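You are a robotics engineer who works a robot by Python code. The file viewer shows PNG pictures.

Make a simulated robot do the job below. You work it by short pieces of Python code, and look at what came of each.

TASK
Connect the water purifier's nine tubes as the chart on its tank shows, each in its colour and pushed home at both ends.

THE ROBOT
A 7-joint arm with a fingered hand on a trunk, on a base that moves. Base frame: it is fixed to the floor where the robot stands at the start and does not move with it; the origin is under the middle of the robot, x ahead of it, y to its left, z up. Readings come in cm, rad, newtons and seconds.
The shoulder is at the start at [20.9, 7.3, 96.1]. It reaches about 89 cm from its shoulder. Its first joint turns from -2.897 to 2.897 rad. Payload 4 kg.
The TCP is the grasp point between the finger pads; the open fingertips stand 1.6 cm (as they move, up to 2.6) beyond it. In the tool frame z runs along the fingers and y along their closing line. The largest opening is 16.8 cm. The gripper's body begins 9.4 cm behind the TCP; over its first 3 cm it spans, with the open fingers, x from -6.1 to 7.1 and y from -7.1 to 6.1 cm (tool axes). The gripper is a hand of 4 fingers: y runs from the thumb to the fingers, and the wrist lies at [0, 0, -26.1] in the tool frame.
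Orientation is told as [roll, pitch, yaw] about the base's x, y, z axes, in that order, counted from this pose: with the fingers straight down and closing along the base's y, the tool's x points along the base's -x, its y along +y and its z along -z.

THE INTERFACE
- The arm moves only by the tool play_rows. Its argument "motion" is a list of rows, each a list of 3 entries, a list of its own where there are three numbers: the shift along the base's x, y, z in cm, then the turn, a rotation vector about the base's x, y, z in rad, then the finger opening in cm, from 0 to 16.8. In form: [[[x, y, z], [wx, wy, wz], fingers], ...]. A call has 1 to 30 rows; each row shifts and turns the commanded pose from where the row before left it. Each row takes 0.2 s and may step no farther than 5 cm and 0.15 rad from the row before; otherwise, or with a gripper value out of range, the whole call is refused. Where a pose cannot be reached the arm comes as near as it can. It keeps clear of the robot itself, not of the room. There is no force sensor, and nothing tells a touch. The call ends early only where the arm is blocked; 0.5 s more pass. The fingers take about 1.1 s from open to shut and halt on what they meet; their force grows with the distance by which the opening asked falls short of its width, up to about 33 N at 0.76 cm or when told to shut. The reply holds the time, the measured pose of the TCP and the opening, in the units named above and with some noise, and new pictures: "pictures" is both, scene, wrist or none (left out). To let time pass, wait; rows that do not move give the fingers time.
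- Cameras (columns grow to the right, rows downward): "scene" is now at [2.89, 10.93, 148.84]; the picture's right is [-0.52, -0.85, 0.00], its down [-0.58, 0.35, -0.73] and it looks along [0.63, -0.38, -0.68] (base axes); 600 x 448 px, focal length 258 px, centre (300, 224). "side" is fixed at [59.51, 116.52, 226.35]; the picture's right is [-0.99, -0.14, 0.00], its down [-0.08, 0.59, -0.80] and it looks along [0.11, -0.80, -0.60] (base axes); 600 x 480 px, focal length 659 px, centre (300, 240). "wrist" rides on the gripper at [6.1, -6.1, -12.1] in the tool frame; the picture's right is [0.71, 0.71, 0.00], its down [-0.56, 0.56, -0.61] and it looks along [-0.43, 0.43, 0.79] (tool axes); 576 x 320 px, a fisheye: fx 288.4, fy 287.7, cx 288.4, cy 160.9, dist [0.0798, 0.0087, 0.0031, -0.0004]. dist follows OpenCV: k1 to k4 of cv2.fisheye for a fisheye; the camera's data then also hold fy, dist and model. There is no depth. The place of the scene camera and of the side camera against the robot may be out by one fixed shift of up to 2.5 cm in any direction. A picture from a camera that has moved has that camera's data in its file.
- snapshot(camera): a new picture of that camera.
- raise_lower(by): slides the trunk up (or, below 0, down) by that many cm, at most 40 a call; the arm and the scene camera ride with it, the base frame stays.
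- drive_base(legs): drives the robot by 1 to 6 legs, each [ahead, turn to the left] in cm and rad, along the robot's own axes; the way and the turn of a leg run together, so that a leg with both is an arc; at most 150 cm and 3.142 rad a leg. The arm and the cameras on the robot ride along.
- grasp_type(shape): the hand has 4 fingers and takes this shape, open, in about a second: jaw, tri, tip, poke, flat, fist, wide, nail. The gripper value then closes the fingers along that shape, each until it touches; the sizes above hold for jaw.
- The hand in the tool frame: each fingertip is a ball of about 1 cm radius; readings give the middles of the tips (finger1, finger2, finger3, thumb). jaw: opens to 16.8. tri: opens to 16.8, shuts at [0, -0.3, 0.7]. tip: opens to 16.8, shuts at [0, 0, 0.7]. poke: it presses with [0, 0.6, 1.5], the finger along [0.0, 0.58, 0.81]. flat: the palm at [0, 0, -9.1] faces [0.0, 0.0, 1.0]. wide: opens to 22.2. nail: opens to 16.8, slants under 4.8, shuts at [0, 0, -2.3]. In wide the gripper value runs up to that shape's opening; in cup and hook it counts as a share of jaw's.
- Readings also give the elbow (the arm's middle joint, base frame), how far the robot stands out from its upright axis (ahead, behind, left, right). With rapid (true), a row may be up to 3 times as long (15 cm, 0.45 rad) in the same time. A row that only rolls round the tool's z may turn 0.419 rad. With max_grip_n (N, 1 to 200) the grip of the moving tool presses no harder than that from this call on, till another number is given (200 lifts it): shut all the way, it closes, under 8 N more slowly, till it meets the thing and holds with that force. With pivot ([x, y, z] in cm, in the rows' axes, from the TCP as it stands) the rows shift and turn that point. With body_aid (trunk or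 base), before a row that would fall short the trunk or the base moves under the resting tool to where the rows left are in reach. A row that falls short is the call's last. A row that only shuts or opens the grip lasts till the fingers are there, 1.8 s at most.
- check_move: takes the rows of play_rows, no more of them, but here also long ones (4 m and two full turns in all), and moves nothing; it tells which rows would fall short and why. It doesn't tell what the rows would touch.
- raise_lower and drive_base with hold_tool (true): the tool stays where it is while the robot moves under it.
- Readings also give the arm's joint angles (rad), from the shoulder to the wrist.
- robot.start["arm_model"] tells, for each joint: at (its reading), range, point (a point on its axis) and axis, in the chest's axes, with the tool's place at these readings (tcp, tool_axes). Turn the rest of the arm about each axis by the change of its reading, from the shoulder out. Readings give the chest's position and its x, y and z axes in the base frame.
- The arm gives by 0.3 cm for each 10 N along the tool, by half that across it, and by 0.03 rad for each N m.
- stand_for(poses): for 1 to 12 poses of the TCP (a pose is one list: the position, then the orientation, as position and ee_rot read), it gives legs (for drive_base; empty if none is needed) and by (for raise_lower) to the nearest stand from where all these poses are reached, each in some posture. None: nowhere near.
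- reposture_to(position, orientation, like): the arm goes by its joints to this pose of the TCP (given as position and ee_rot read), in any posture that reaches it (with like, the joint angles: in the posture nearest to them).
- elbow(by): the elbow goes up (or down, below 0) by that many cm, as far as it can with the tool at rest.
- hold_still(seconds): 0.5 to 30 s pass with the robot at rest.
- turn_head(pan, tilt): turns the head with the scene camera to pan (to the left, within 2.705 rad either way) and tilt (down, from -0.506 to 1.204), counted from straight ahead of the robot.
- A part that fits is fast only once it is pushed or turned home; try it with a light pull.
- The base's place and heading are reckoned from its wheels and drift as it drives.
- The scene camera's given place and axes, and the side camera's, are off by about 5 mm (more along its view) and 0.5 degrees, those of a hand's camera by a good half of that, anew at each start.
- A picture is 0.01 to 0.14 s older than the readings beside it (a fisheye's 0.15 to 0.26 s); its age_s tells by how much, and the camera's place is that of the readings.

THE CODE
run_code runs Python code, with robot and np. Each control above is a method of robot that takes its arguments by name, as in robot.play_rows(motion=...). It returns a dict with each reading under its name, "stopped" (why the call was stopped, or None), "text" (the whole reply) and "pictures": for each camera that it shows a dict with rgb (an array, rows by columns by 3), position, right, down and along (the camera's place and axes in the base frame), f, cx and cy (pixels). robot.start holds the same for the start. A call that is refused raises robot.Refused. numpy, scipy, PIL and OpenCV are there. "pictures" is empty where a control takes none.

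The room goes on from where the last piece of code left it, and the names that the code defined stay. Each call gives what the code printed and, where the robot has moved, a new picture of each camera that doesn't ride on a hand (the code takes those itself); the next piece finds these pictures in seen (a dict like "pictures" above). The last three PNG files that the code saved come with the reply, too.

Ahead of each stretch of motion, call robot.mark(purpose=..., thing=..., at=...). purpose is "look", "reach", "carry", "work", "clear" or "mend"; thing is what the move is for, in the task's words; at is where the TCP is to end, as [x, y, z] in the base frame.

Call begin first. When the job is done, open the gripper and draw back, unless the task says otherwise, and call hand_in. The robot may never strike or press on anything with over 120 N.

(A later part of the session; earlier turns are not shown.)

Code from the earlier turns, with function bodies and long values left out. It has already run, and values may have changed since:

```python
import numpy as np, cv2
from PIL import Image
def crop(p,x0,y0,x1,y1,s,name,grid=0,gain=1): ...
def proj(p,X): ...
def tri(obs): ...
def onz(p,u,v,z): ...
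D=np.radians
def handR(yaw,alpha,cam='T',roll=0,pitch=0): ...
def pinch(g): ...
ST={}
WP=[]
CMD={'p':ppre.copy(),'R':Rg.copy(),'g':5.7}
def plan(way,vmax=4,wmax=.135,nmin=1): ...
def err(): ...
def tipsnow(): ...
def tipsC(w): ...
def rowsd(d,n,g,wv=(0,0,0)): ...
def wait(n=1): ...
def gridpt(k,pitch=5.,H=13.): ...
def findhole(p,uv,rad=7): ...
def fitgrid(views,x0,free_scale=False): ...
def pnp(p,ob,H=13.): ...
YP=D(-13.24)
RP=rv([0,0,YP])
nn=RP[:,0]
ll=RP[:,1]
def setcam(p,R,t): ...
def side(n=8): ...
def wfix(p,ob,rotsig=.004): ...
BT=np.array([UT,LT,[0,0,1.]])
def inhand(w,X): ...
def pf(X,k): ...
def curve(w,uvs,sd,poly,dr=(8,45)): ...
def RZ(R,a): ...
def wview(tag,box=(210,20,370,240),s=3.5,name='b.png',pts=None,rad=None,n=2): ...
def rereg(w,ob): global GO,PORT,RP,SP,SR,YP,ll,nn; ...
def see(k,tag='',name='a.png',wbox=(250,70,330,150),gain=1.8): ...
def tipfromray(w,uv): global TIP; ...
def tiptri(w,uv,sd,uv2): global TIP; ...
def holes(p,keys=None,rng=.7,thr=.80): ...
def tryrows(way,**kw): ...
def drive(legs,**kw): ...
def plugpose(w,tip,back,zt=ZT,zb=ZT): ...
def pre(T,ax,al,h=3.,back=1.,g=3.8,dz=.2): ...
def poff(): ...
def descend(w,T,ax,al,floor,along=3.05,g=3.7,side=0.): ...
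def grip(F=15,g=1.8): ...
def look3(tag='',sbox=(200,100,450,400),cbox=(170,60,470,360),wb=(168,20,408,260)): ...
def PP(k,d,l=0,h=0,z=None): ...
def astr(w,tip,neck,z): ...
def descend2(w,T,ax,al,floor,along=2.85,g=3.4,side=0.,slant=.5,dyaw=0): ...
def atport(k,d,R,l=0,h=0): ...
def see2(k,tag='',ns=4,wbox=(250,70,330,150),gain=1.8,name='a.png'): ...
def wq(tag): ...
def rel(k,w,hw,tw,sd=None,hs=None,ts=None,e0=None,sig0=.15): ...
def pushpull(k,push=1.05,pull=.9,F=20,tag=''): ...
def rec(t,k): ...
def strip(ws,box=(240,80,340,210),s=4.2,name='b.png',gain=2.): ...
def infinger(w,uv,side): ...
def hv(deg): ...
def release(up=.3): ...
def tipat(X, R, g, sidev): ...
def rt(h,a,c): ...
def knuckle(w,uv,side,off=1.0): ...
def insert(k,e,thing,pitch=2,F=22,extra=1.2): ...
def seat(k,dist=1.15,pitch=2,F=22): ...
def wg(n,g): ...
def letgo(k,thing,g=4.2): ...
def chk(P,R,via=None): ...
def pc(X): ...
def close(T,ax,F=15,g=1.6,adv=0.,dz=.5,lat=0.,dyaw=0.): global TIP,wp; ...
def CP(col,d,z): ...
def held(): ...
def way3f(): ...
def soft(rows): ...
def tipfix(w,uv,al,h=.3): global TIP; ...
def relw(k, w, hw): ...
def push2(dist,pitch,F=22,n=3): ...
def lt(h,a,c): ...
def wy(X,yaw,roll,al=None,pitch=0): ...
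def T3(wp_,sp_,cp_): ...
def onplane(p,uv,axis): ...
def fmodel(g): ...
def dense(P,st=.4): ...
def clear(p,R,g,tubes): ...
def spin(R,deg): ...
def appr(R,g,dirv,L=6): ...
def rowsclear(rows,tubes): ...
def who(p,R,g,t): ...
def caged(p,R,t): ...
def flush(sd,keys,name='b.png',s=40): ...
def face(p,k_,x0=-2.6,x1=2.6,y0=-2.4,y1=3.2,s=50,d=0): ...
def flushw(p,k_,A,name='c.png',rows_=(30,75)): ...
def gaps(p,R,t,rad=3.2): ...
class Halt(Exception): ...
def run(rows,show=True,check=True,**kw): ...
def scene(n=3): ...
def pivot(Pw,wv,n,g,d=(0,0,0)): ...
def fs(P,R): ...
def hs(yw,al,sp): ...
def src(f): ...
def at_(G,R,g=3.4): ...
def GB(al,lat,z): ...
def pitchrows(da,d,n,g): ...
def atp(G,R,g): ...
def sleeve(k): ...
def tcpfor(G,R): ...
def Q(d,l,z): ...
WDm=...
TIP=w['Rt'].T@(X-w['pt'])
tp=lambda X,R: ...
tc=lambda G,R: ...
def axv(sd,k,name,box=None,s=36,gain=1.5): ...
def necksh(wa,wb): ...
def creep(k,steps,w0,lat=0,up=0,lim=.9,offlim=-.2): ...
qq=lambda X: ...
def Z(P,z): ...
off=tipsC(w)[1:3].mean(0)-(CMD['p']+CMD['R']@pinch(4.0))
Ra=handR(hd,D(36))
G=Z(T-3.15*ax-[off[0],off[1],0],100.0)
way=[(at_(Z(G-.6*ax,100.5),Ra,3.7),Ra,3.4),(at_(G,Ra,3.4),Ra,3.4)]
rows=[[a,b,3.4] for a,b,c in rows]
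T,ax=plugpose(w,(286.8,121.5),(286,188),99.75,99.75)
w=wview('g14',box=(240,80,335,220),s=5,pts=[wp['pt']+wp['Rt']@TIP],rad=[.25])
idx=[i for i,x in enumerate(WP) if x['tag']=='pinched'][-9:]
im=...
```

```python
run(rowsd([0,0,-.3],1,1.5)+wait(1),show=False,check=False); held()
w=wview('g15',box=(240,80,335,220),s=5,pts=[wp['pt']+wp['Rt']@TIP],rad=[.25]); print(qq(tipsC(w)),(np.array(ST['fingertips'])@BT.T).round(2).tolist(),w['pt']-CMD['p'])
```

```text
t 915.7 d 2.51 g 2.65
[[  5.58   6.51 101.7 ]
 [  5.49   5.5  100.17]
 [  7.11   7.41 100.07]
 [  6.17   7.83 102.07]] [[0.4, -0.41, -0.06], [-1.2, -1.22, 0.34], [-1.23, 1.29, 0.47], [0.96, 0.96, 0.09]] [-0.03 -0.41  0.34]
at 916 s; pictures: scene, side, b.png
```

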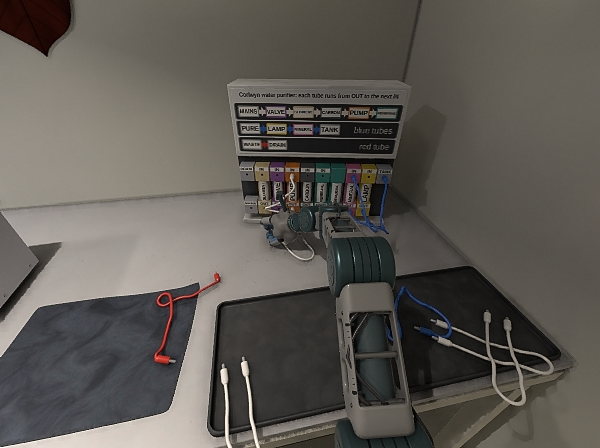

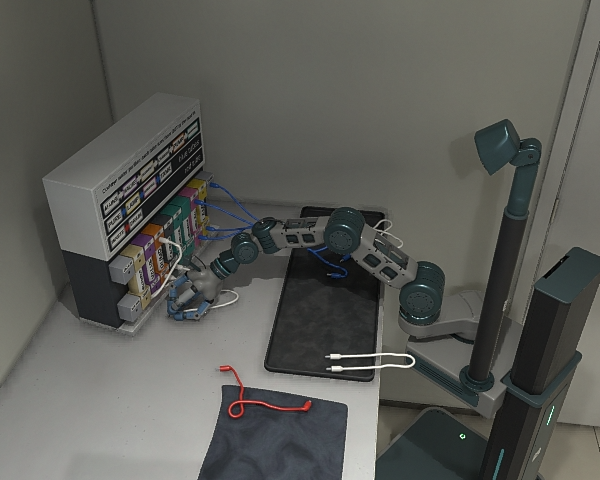

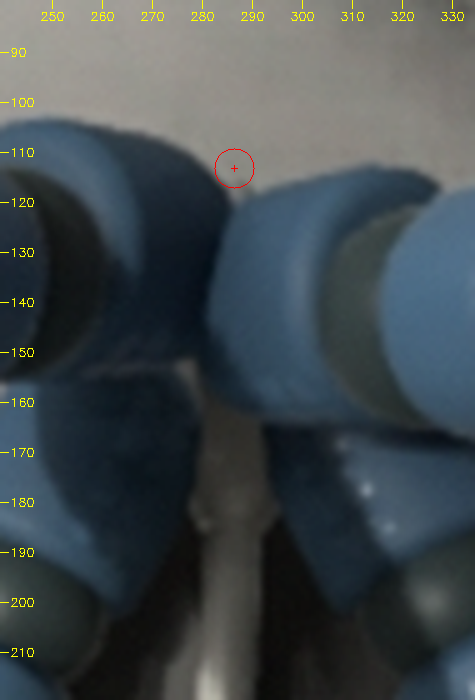

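```python
robot.mark(purpose='carry',thing='plug of the white tube for MEMBRANE IN',at=list(atport('t5',2,handR(YP,D(35)))))
run(rowsd([0,0,.8],1,1.5)+rowsd(-nn*1.0+[0,0,1.2],1,1.5),show=False,check=False); held()
w=wview('g16',box=(240,80,335,220),s=5,pts=[CMD['p']+CMD['R']@TIP],rad=[.25]); print(qq(tipsC(w)),(np.array(ST['fingertips'])@BT.T).round(2).tolist(),w['pt']-CMD['p'])
sd=side(8); crop(sd,155,290,205,330,16,'a.png',grid=5,gain=1.3)
```

```text
t 917.5 d 2.51 g 2.64
[[  6.58   6.58 103.38]
 [  6.5    5.57 101.85]
 [  8.13   7.47 101.76]
 [  7.17   7.9  103.75]] [[0.4, -0.41, -0.06], [-1.2, -1.22, 0.34], [-1.23, 1.29, 0.47], [0.96, 0.96, 0.09]] [-0.03 -0.35  0.03]
at 920 s; pictures: scene, side, b.png, a.png
```

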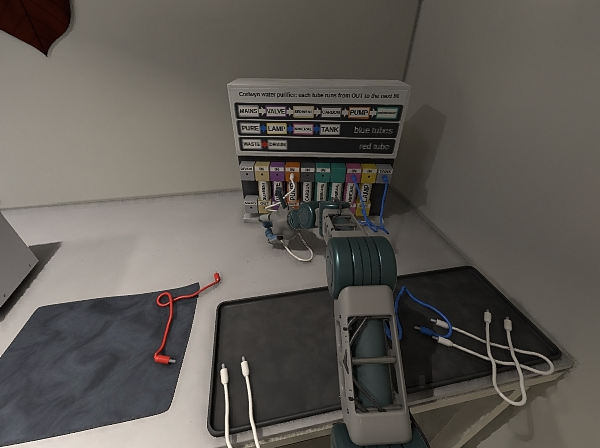

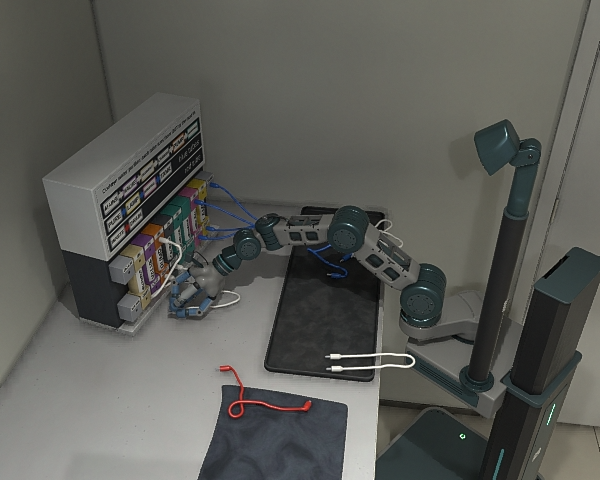

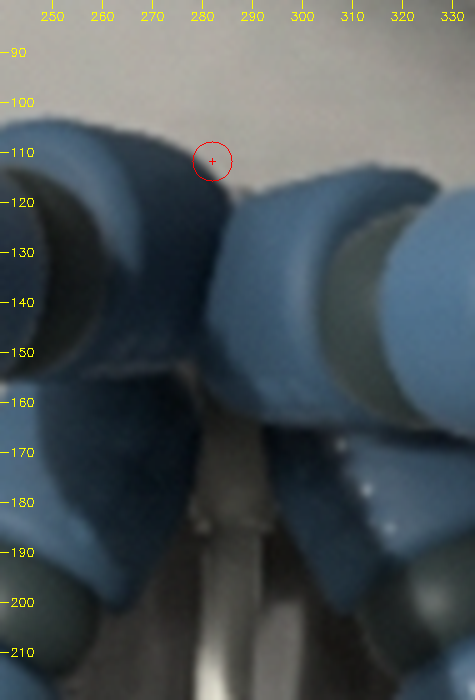

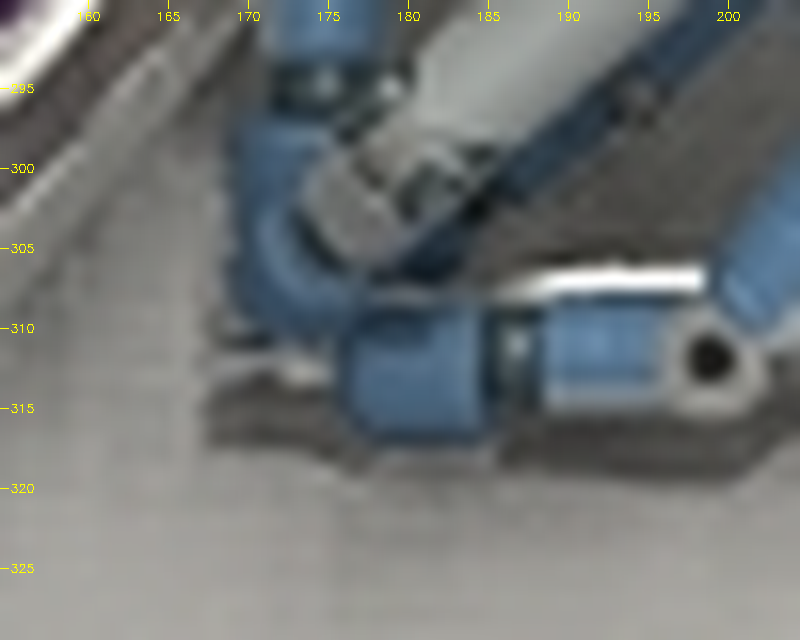

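```python
w15=[x for x in WP if x['tag']=='g15'][-1]
T2=onz(w15,287.5,117.3,99.75)-.14*ax; TIPo=TIP.copy(); TIP=w15['Rt'].T@(T2-w15['pt']); axh=w15['Rt'].T@ax; print(BT@TIPo,BT@TIP,BT@axh,np.degrees(np.arctan2((BT@axh)[0],axh[2])))
print('side proj',proj(sd,w['pt']+w['Rt']@TIP))
Rf=handR(YP+D(1.5),D(36),roll=D(14)); print('axis in port frame',RP.T@Rf@axh)
way=[]
for (d_,l_,z_,yw,rl) in [(8,8.5,104.5,38,0),(11,4.5,110,26,3),(10.5,-2.5,114.5,14,8),(6.5,-9,118.3,4,13)]:
    R_=handR(YP+D(yw),D(36),roll=D(rl)); way.append((tp(Q(d_,l_,z_),R_),R_,1.5))
way.append((atport('t5',1.6,Rf,l=.15),Rf,1.5))
rows=plan(way,vmax=2.6); print(len(rows),rowsclear(rows,{'wd':dense(WDm)}),robot.check_move(motion=rows)['text'][:100])
```

```text
[0.34 0.02 3.04] [ 0.12 -0.01  2.86] [ 0.59 -0.01  0.81] 36.036171494672786
side proj [168.42 311.42]
axis in port frame [ 1.    0.02 -0.  ]
14 {'wd': 1.2, 'tab': 2.0, 'face': 1.7} every row is in reach
fingertips at the last pose, as now bent (base frame): [[107.5, -30.2, 120.9],
at 922 s; pictures: scene, side
```

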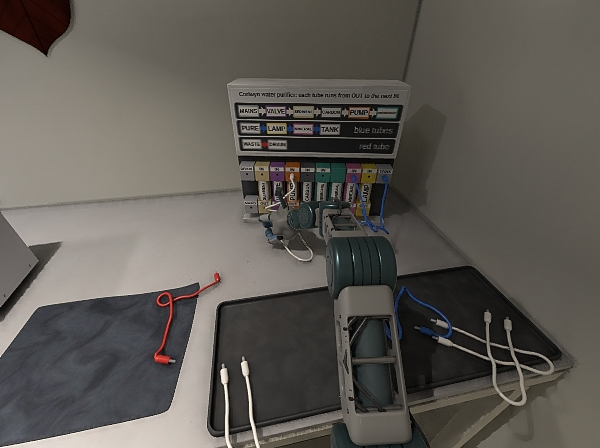

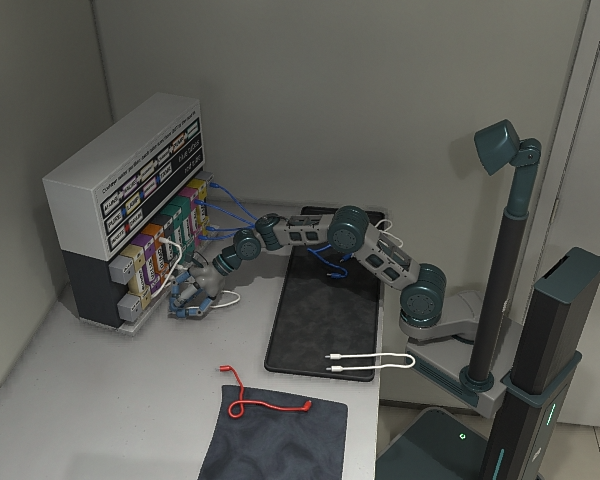

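```python
run(rows+wait(1),show=False,check=False); held()
w,sd=see2('t5','pre t5',ns=8,wbox=(250,75,330,195)); axv(sd,'t5','b.png')
```

```text
t 926.8 d 2.51 g 2.57
pre t5 ['t5', 't8'] res 0.0 tip [-1.49 -0.14  0.2 ] off cmd [ 0.11 -0.28  0.21] chest [ 0.14 -0.17 -0.07] g 2.57 [[0.4, -0.41, -0.06], [-1.2, -1.22, 0.34], [-1.23, 1.29, 0.47], [0.96, 0.96, 0.09]]
at 929 s; pictures: scene, side, a.png, b.png
```

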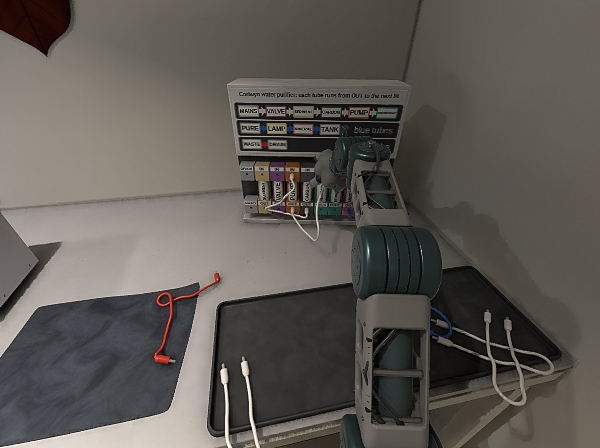

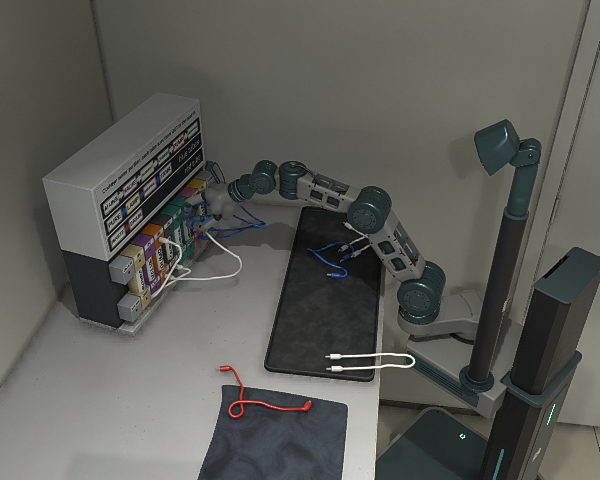

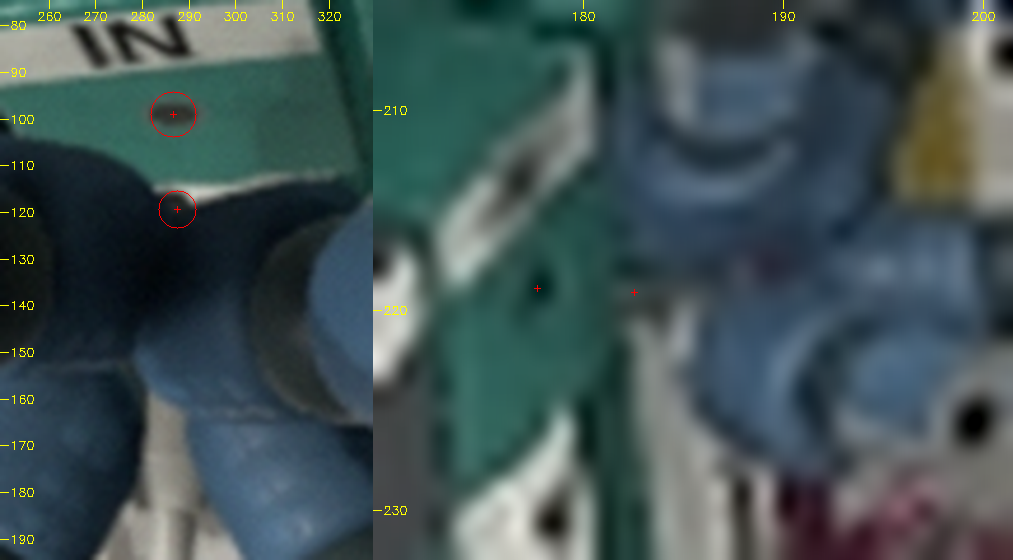

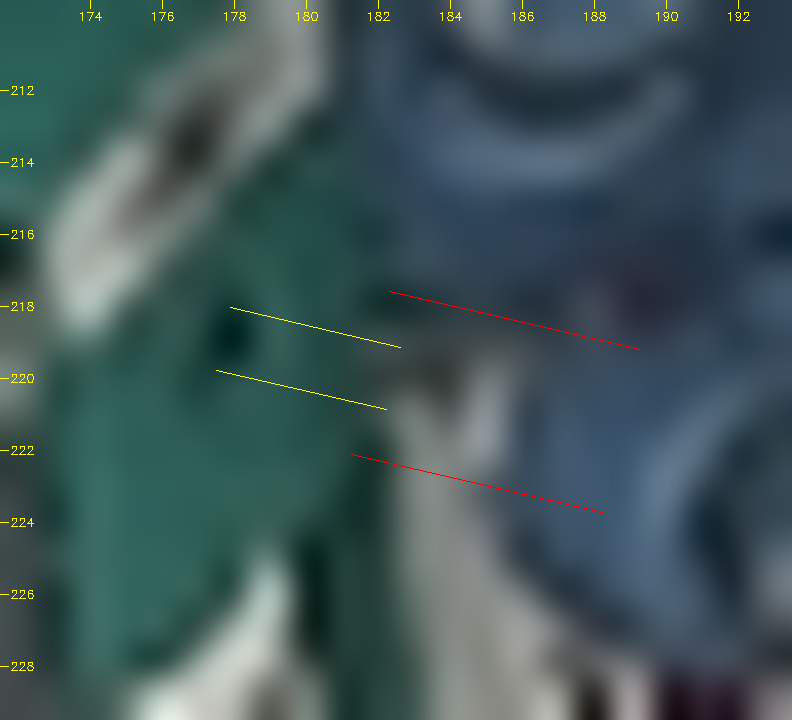

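```python
run(rowsd(RP@np.array([.8,.14,-.03]),2,1.5)+wait(1),show=False,check=False); held()
w,sd=see2('t5','near t5',ns=14,wbox=(250,75,330,195)); axv(sd,'t5','b.png',gain=1.8)
```

```text
t 931.9 d 2.4 g 2.58
near t5 ['t8'] res -1 tip [-0.64 -0.22 -0.01] off cmd [ 0.16 -0.51  0.03] chest [ 0.13 -0.16 -0.07] g 2.58 [[0.4, -0.41, -0.06], [-1.2, -1.11, 0.46], [-1.23, 1.29, 0.47], [0.96, 0.96, 0.09]]
at 936 s; pictures: scene, side, a.png, b.png
```

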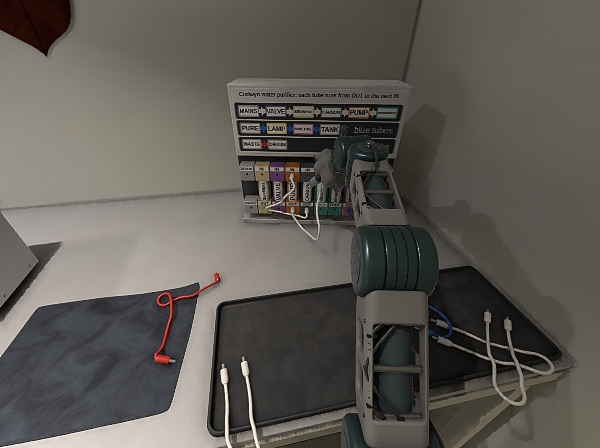

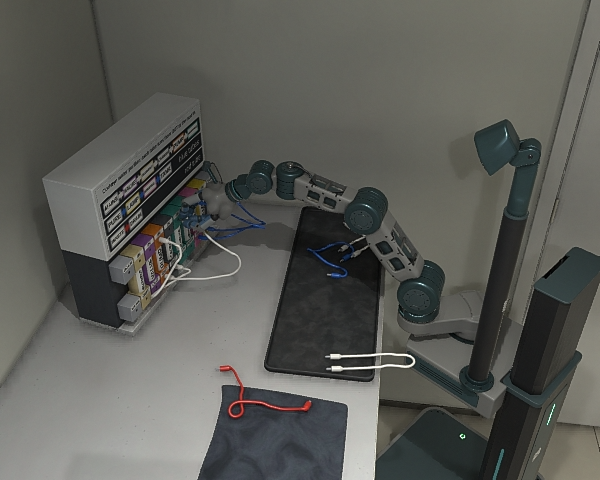

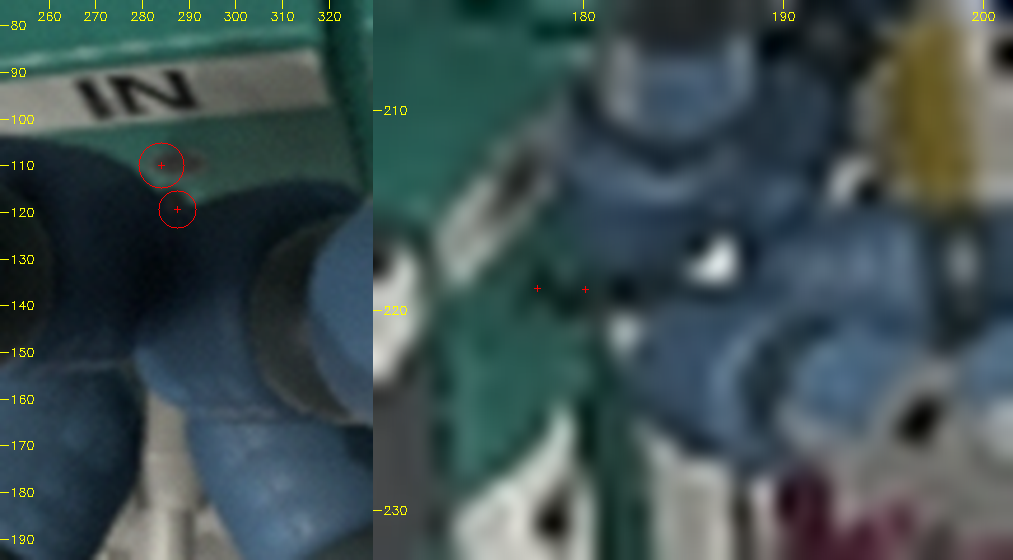

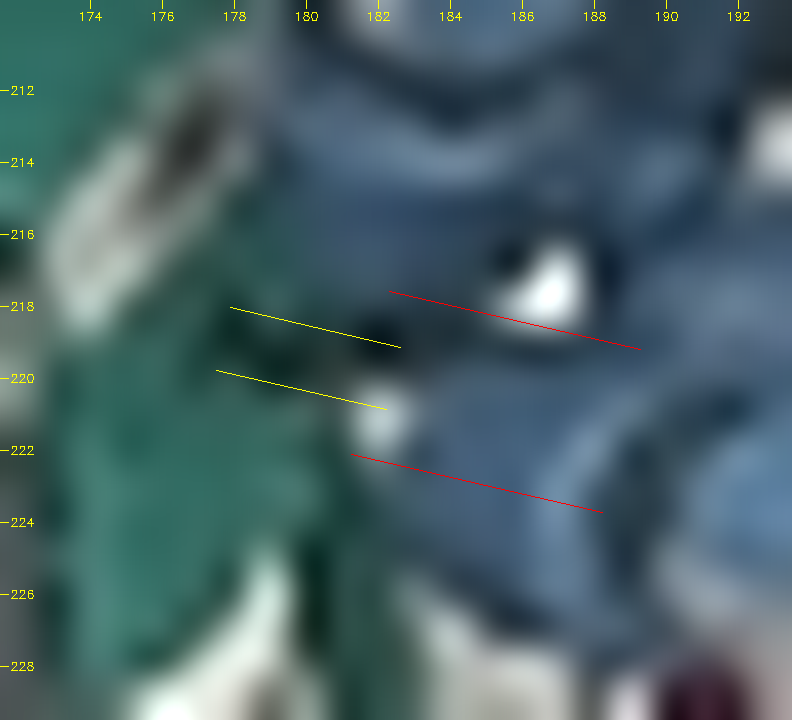

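```python
robot.mark(purpose='work',thing='plug of the white tube into MEMBRANE IN',at=list(CMD['p']+nn*1.9))
w0=wq('e5'); w=creep('t5',[.5,.3,.3,.35],w0,up=.1,lim=1.1); sd=side(6); axv(sd,'t5','b.png',gain=1.8)
```

```text
step 0.5 shift (np.float64(0.0), np.float64(0.0), 1.0) d 2.4 off [ 0.24 -0.4  -0.07] low [-2.79 -0.16  0.35]
step 0.3 shift (np.float64(7.6), np.float64(6.0), 0.62) d 1.67 off [-0.02 -0.6   0.05] low [-2.67 -0.66  0.94]
at 939 s; pictures: scene, side, a.png, b.png
```

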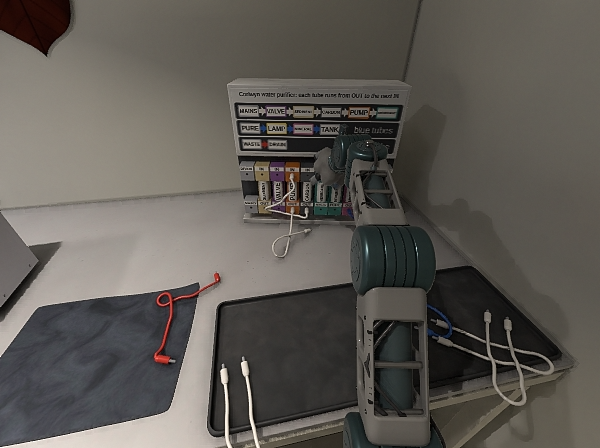

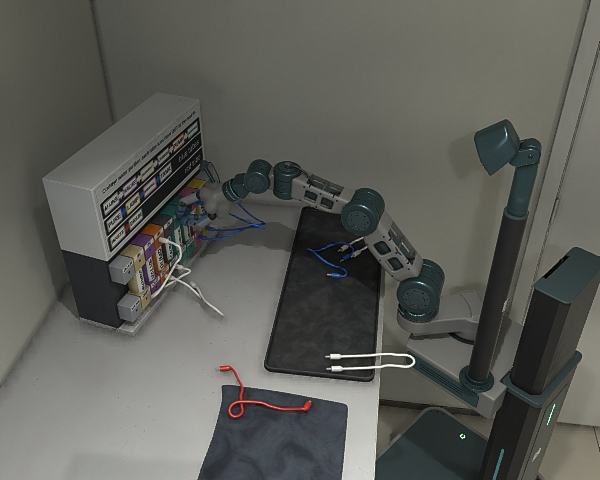

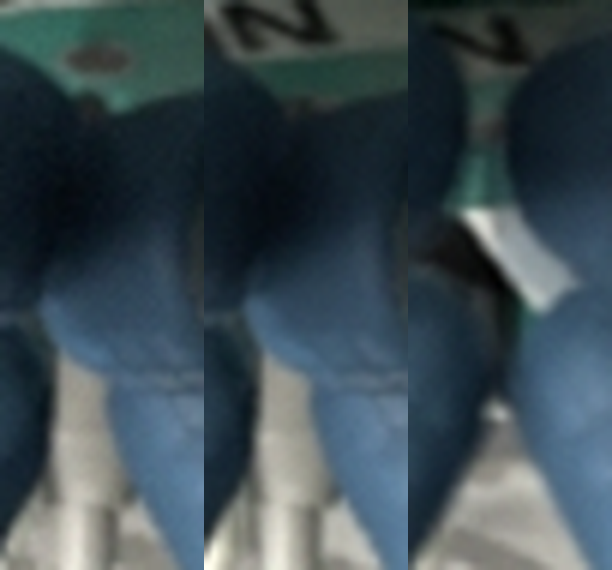

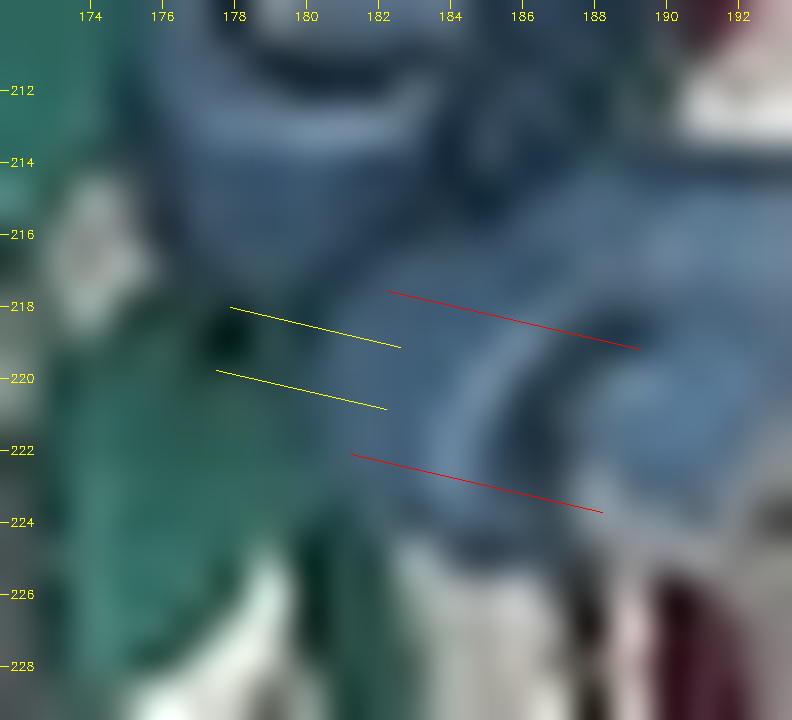

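```python
sd=side(10); sc=scene(6); crop(sd,150,250,250,335,9,'a.png',grid=10,gain=1.3); crop(sc,255,195,335,270,10,'b.png',grid=10,gain=1.3)
```

```text
at 939 s; pictures: a.png, b.png
```

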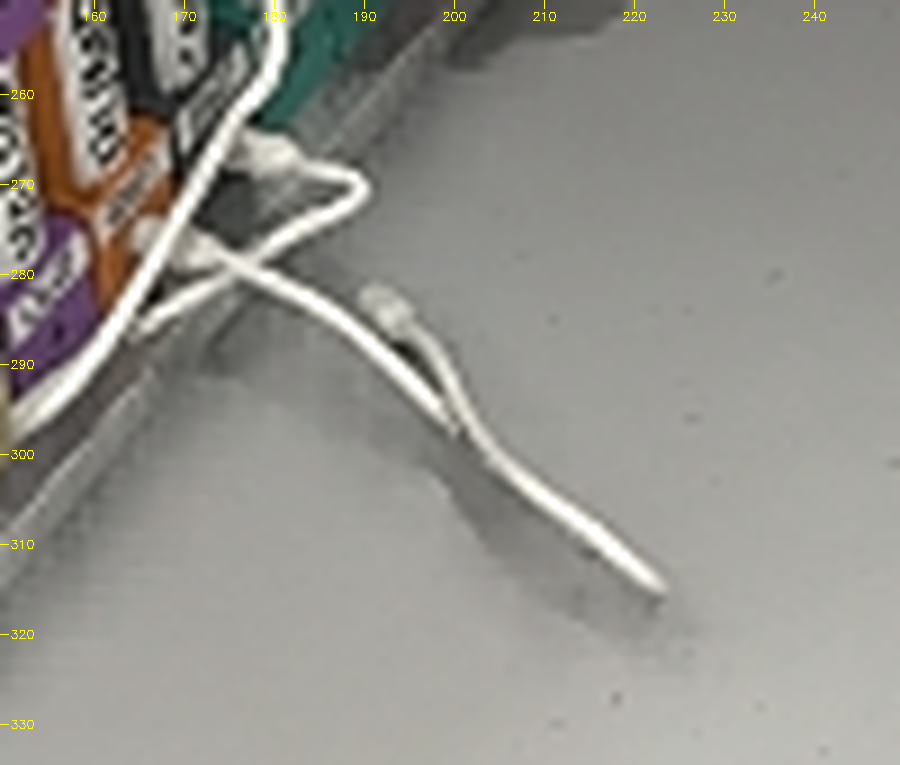

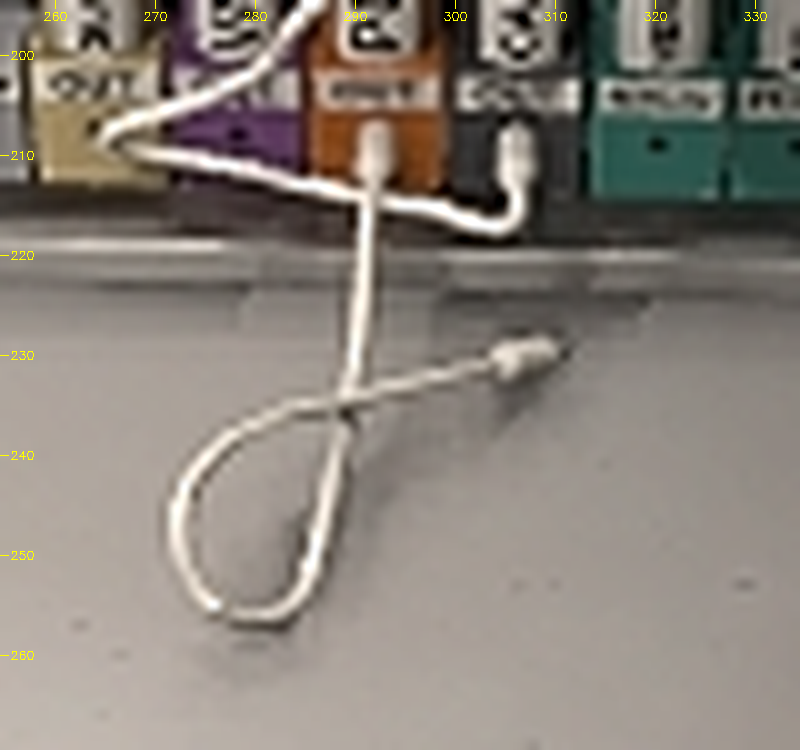

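```python
for a,b in [((303.8,230.8),(195.6,285.6)),((307,230),(192.5,283.3)),((310.8,229.6),(189,281.3)),((289,234.5),(202,297))]:
    X,e=tri([(sc,)+a,(sd,)+b]); print(qq(X),e)
L=curve(sc,[(303,231),(298,232.3),(294,233.4),(289,234.5),(283,235.5),(278,238),(274,241.5),(272,246),(273,251),(276,255.5)],sd,[(195.5,285.5),(198,289),(200,293),(202,297),(205,301),(210,305),(216,309),(221,313),(223,315)],dr=(50,120)); print(qq(L))
crop(sd,180,270,210,300,28,'a.png',grid=2,gain=1.3); crop(sc,292,220,322,245,28,'b.png',grid=2,gain=1.3)
```

```text
[[  6.77  -4.35 101.12]] [0.07, 0.07]
[[  5.13  -5.5  100.42]] [0.06, 0.06]
[[ 3.14 -6.92 99.3 ]] [0.19, 0.19]
[[ 11.41   0.54 102.61]] [0.34, 0.34]
[[  6.96  -4.1  101.24]
 [  8.64  -2.44 101.9 ]
 [  9.8   -1.15 102.28]
 [ 11.17   0.42 102.83]
 [ 12.8    2.23 103.62]
 [ 14.6    3.64 103.98]
 [ 16.57   4.67 104.13]
 [ 18.34   5.09 103.79]
 [ 19.29   4.73 102.61]
 [ 19.53   3.86 101.02]]
at 939 s; pictures: a.png, b.png
```

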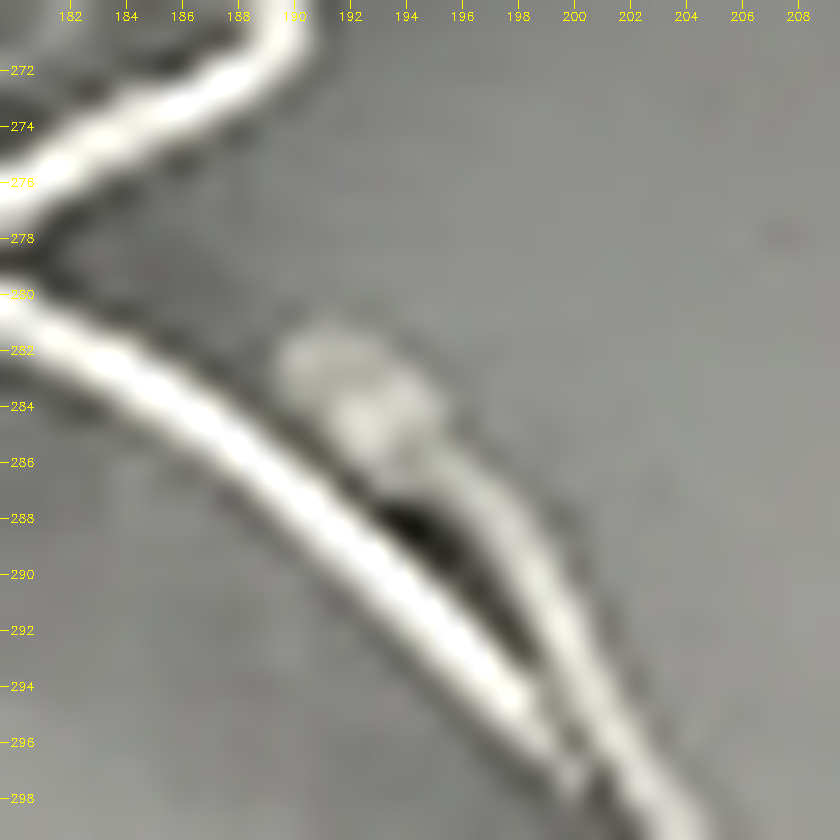

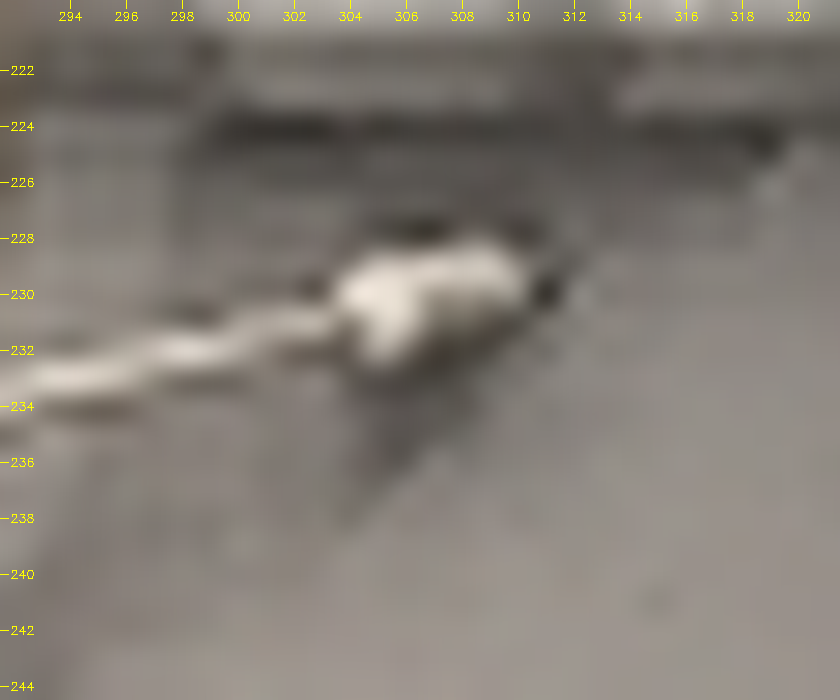

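```python
Gt=Q(12.9,2.3,103.6); Rg=handR(YP-D(25),D(42))
R1=handR(YP-D(4),D(37),roll=D(9)); R2=handR(YP-D(17),D(40))
way=[(at_(Q(7.5,-9,118.5),R1,2.6),R1,2.6),(at_(Q(13,-1.5,111.5),R2,3.4),R2,3.4),(at_(Gt+.35*ll+[0,0,2.2],Rg,3.4),Rg,3.4)]
rows=plan(way,vmax=3.5); rows=[[a,b,3.4] if i>0 else [a,b,1.5] for i,(a,b,c) in enumerate(rows)]; print(len(rows),rowsclear(rows[:0]+rows,{'wd':dense(WDm)}))
robot.mark(purpose='mend',thing='white tube PUMP OUT to MEMBRANE IN',at=list(at_(Gt,Rg)))
run(rows,show=False); w=wview('h1',pts=[Gt],box=(210,40,370,260))
```

```text
8 {'wd': 2.9, 'tab': 5.7, 'face': 0.9}
at 941 s; pictures: scene, side, b.png
```

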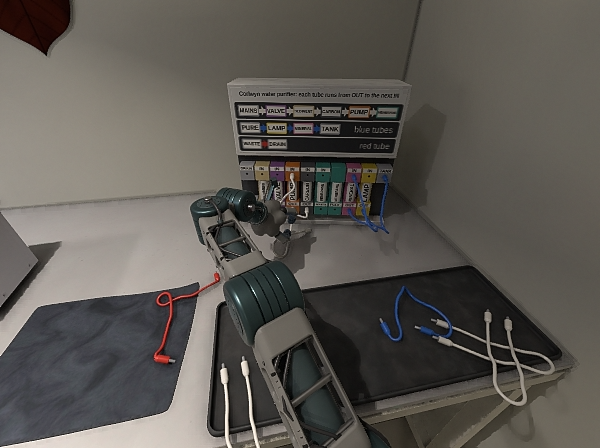

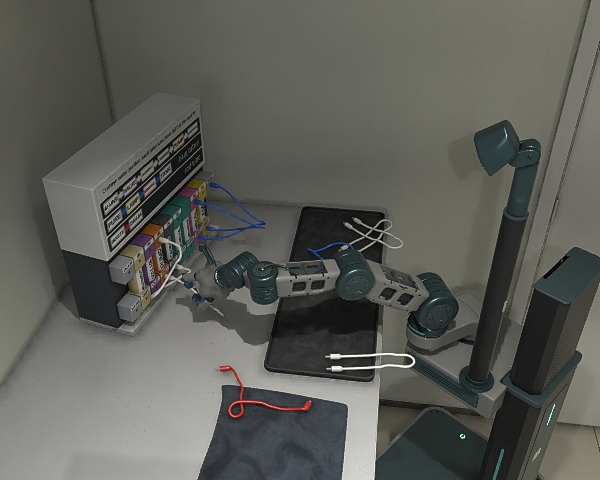

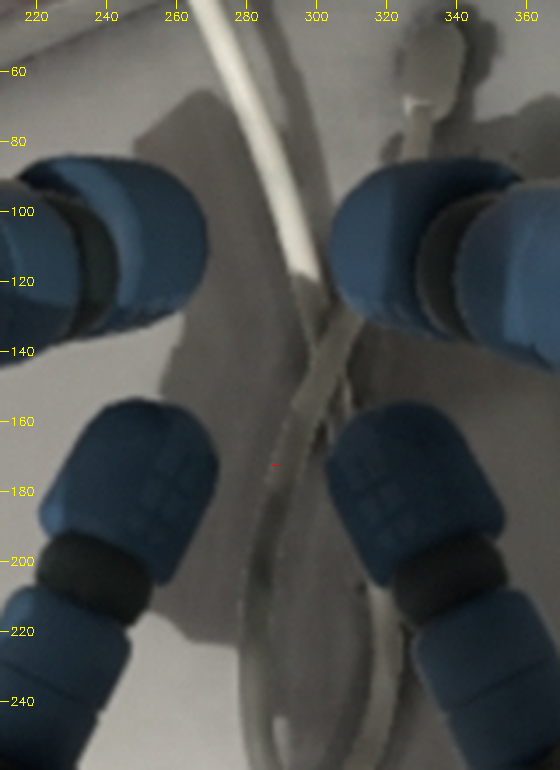

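```python
G=Gt+.35*ll+[0,0,-.05]
d0=at_(G+[0,0,.2],Rg,3.4)-CMD['p']; d1=at_(G,Rg,1.0)-CMD['p']-d0
run(rowsd(d0,2,3.4)+rowsd(d1*.5,1,2.2)+rowsd(d1*.5,1,1.0)+wg(2,.5),max_grip_n=10,show=False,check=False); held(); w=wview('h2',box=(210,20,370,240))
```

```text
t 944.0 d 1.87 g 0.88
at 945 s; pictures: scene, side, b.png
```

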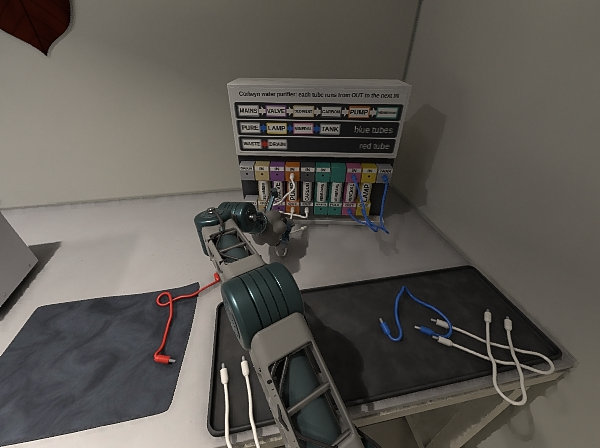

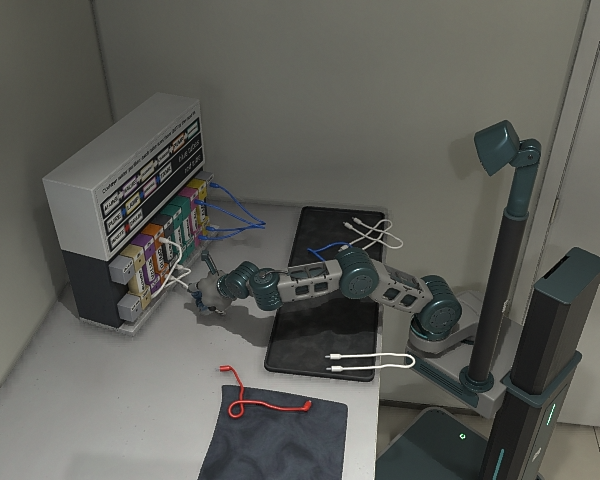

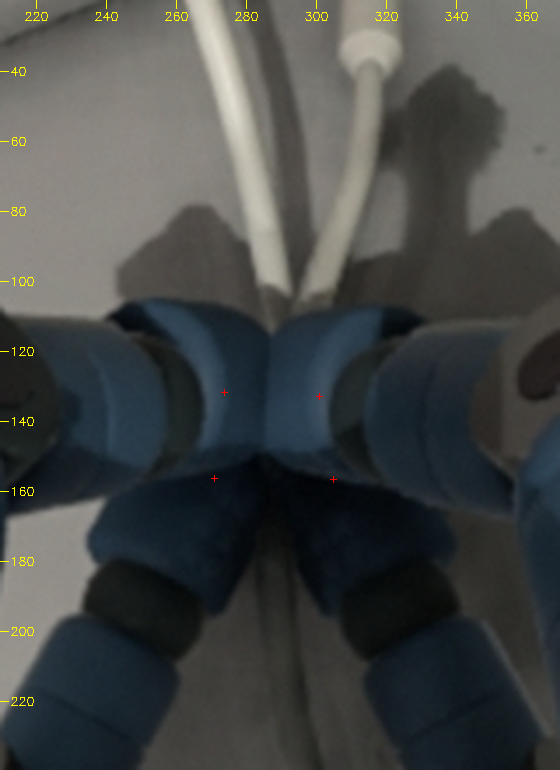

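```python
way=[]
for (d_,l_,z_,yw,al) in [(14.1,2.7,107.5,-23,38),(16.3,1.5,112,-12,33),(16.8,1,113.5,18,33),(14.0,2.5,111,40,36),(12.3,3.4,108,42,39)]:
    R_=handR(YP+D(yw),D(al)); way.append((at_(Q(d_,l_,z_),R_,.5),R_,.5))
rows=plan(way,vmax=2.5); print(len(rows))
run(rows,show=False); held(); w=wview('h3',box=(170,0,410,240),s=3); sd=side(6); crop(sd,140,240,280,345,6,'a.png',grid=10,gain=1.3)
```

```text
13
t 949.3 d 1.8 g 0.87
at 949 s; pictures: scene, side, b.png, a.png
```

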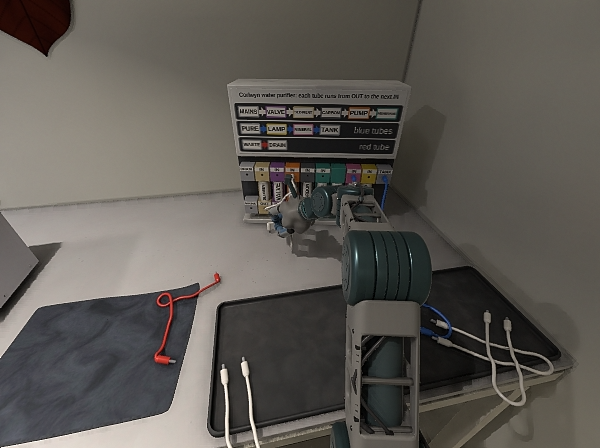

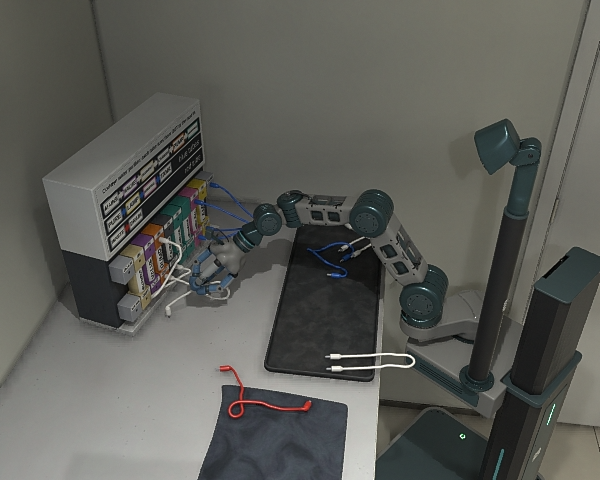

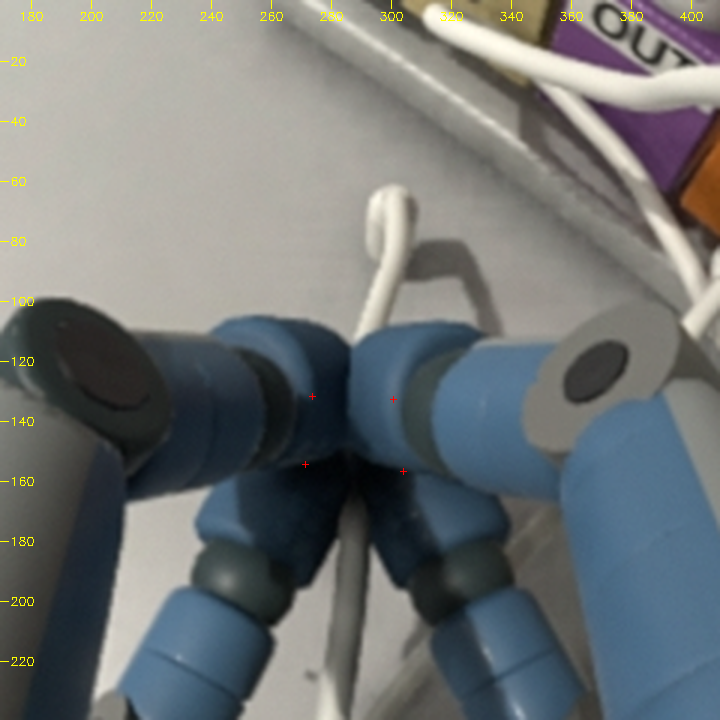

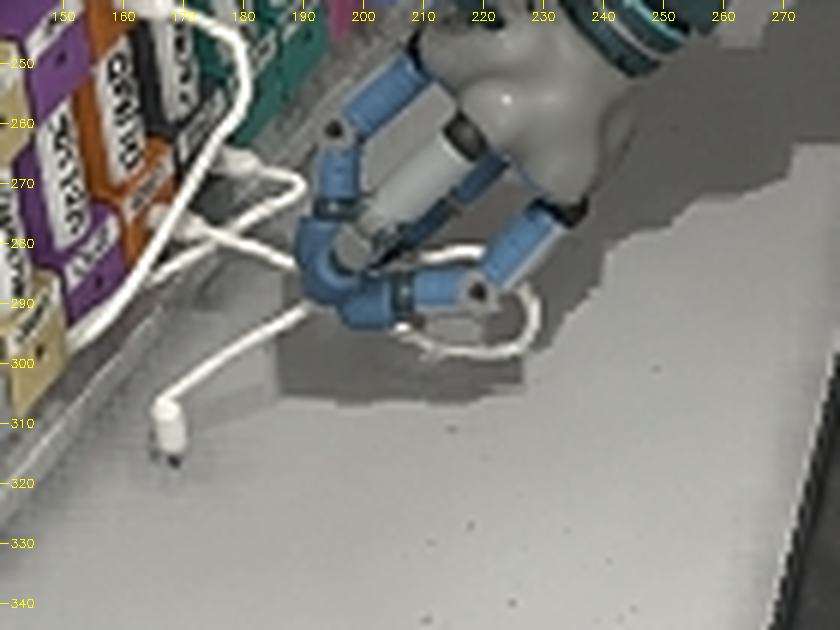

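```python
X,e=tri([(w,301,65),(sd,167.3,306.5)]); print(qq(X),e); X2,e=tri([(w,298,86),(sd,168.5,317)]); print(qq(X2),e); print(qq(tipsC(w)[1:3].mean(0)))
```

```text
[[  4.83   7.99 102.85]] [0.04, 0.04]
[[ 4.83  8.14 99.03]] [0.01, 0.01]
[[ 12.25   2.75 108.17]]
at 949 s; pictures: none, as the robot has not moved
```

```python
way=[]; t0=np.array([4.85,8.15+.4])
for (r_,z_,h_,yw,al) in [(10.6,107.5,36,42,39),(12.3,105.8,38,42,40),(13.6,103.2,40,42,41),(14.3,100.35,41,41,42)]:
    p_=t0+r_*np.array([np.cos(D(h_)),-np.sin(D(h_))]); R_=handR(YP+D(yw),D(al)); way.append((at_(Q(p_[0],p_[1],z_),R_,.5),R_,.5))
rows=plan(way,vmax=1.8); print(len(rows),p_)
robot.mark(purpose='mend',thing='white tube PUMP OUT to MEMBRANE IN',at=list(way[-1][0]))
run(rows,show=False); held()
G=Q(p_[0],p_[1],100.6); d=at_(G,R_,4.0)-CMD['p']
run(rowsd(d*.4,1,2.0)+rowsd(d*.6,1,4.0)+wg(1,4.0),show=False,check=False); w=wview('h4',box=(190,0,390,280),s=2.8); sd=side(6); crop(sd,140,240,280,345,6,'a.png',grid=10,gain=1.3); print(qq(tipsC(w)))
```

```text
7 [15.64 -0.83]
t 951.5 d 1.8 g 0.87
[[ 12.08  -1.02 103.6 ]
 [ 14.26  -2.99 100.56]
 [ 17.01   0.33 100.5 ]
 [ 14.82   2.07 103.58]]
at 953 s; pictures: scene, side, b.png, a.png
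```

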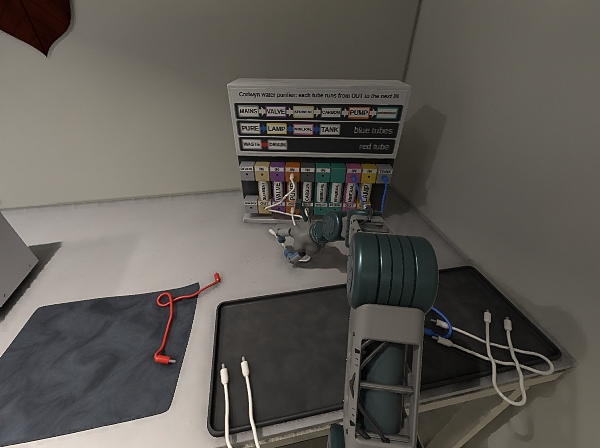

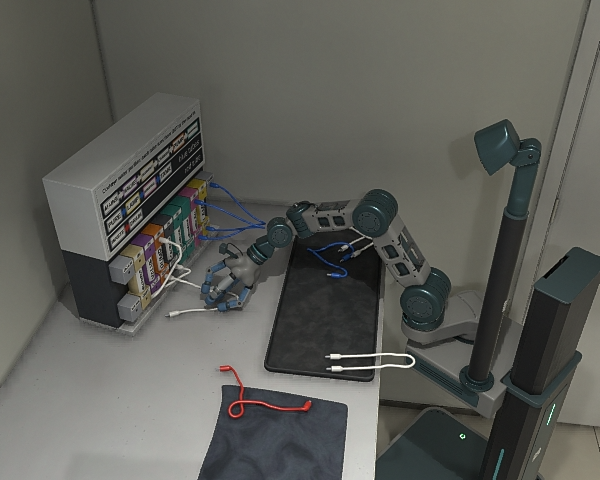

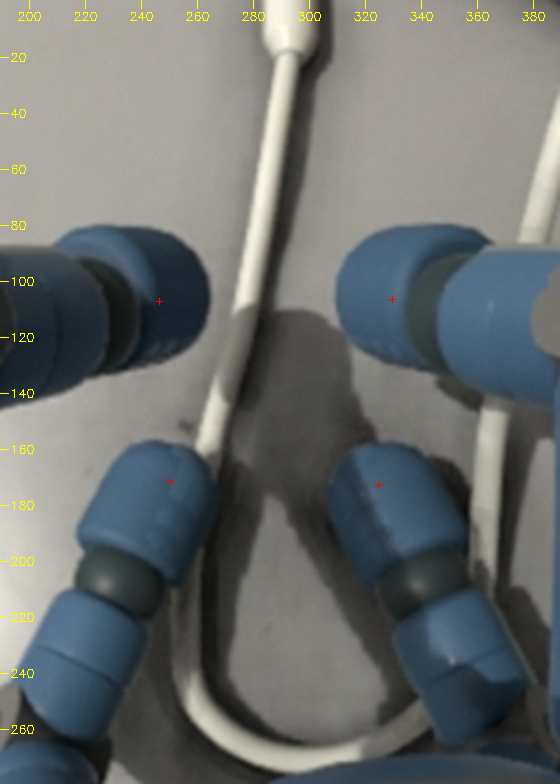

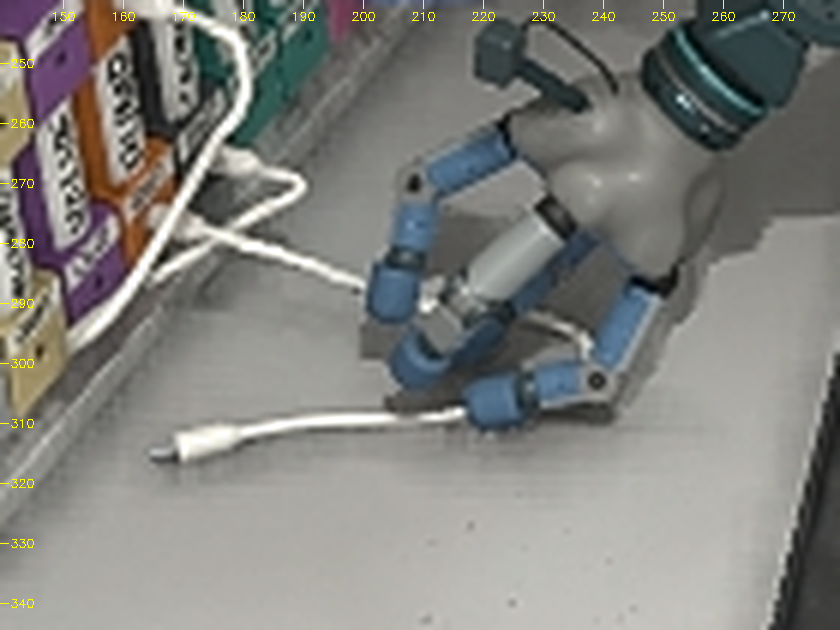

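```python
L=np.array([onz(w,*uv,z) for uv,z in [((292.5,17),99.7),((289,35),99.55),((285,60),99.45),((280,90),99.45)]]); print(qq(L))
N=L[0]; ax=L[0]-L[2]; ax[2]=0; ax/=np.linalg.norm(ax); hd=np.arctan2(ax[1],ax[0]); print(np.degrees(hd-YP))
off=tipsC(w)[1:3].mean(0)-(CMD['p']+CMD['R']@pinch(4.0)); off[2]=0; print(off@RP)
Rn=handR(hd+D(2),D(44))
way=[(at_(Q(15.0,-.1,101.4),CMD['R'],4.0),CMD['R'],4.0),(at_(Z(N-5*ax-off,101.3),Rn,4.0),Rn,4.0),(at_(Z(N-1.5*ax-off,100.7),Rn,4.0),Rn,4.0)]
rows=plan(way,vmax=2.0); print(len(rows),rowsclear(rows,{'wd':dense(WDm)}))
robot.mark(purpose='reach',thing='white tube just behind its plug',at=list(way[-1][0]))
run(rows,show=False); w=wview('h5',box=(210,60,370,240),s=4); print(qq(tipsC(w)))
```

```text
[[ 6.88  5.84 99.7 ]
 [ 8.16  5.06 99.55]
 [ 9.84  3.96 99.45]
 [11.75  2.72 99.45]]
32.42160761721613
[ 0.01 -0.5   0.  ]
7 {'wd': 0.8, 'tab': 0.6, 'face': 3.6}
[[  4.45   4.91 103.64]
 [  6.93   3.16 100.7 ]
 [  9.27   6.78 100.65]
 [  6.8    8.29 103.63]]
at 956 s; pictures: scene, side, b.png
```

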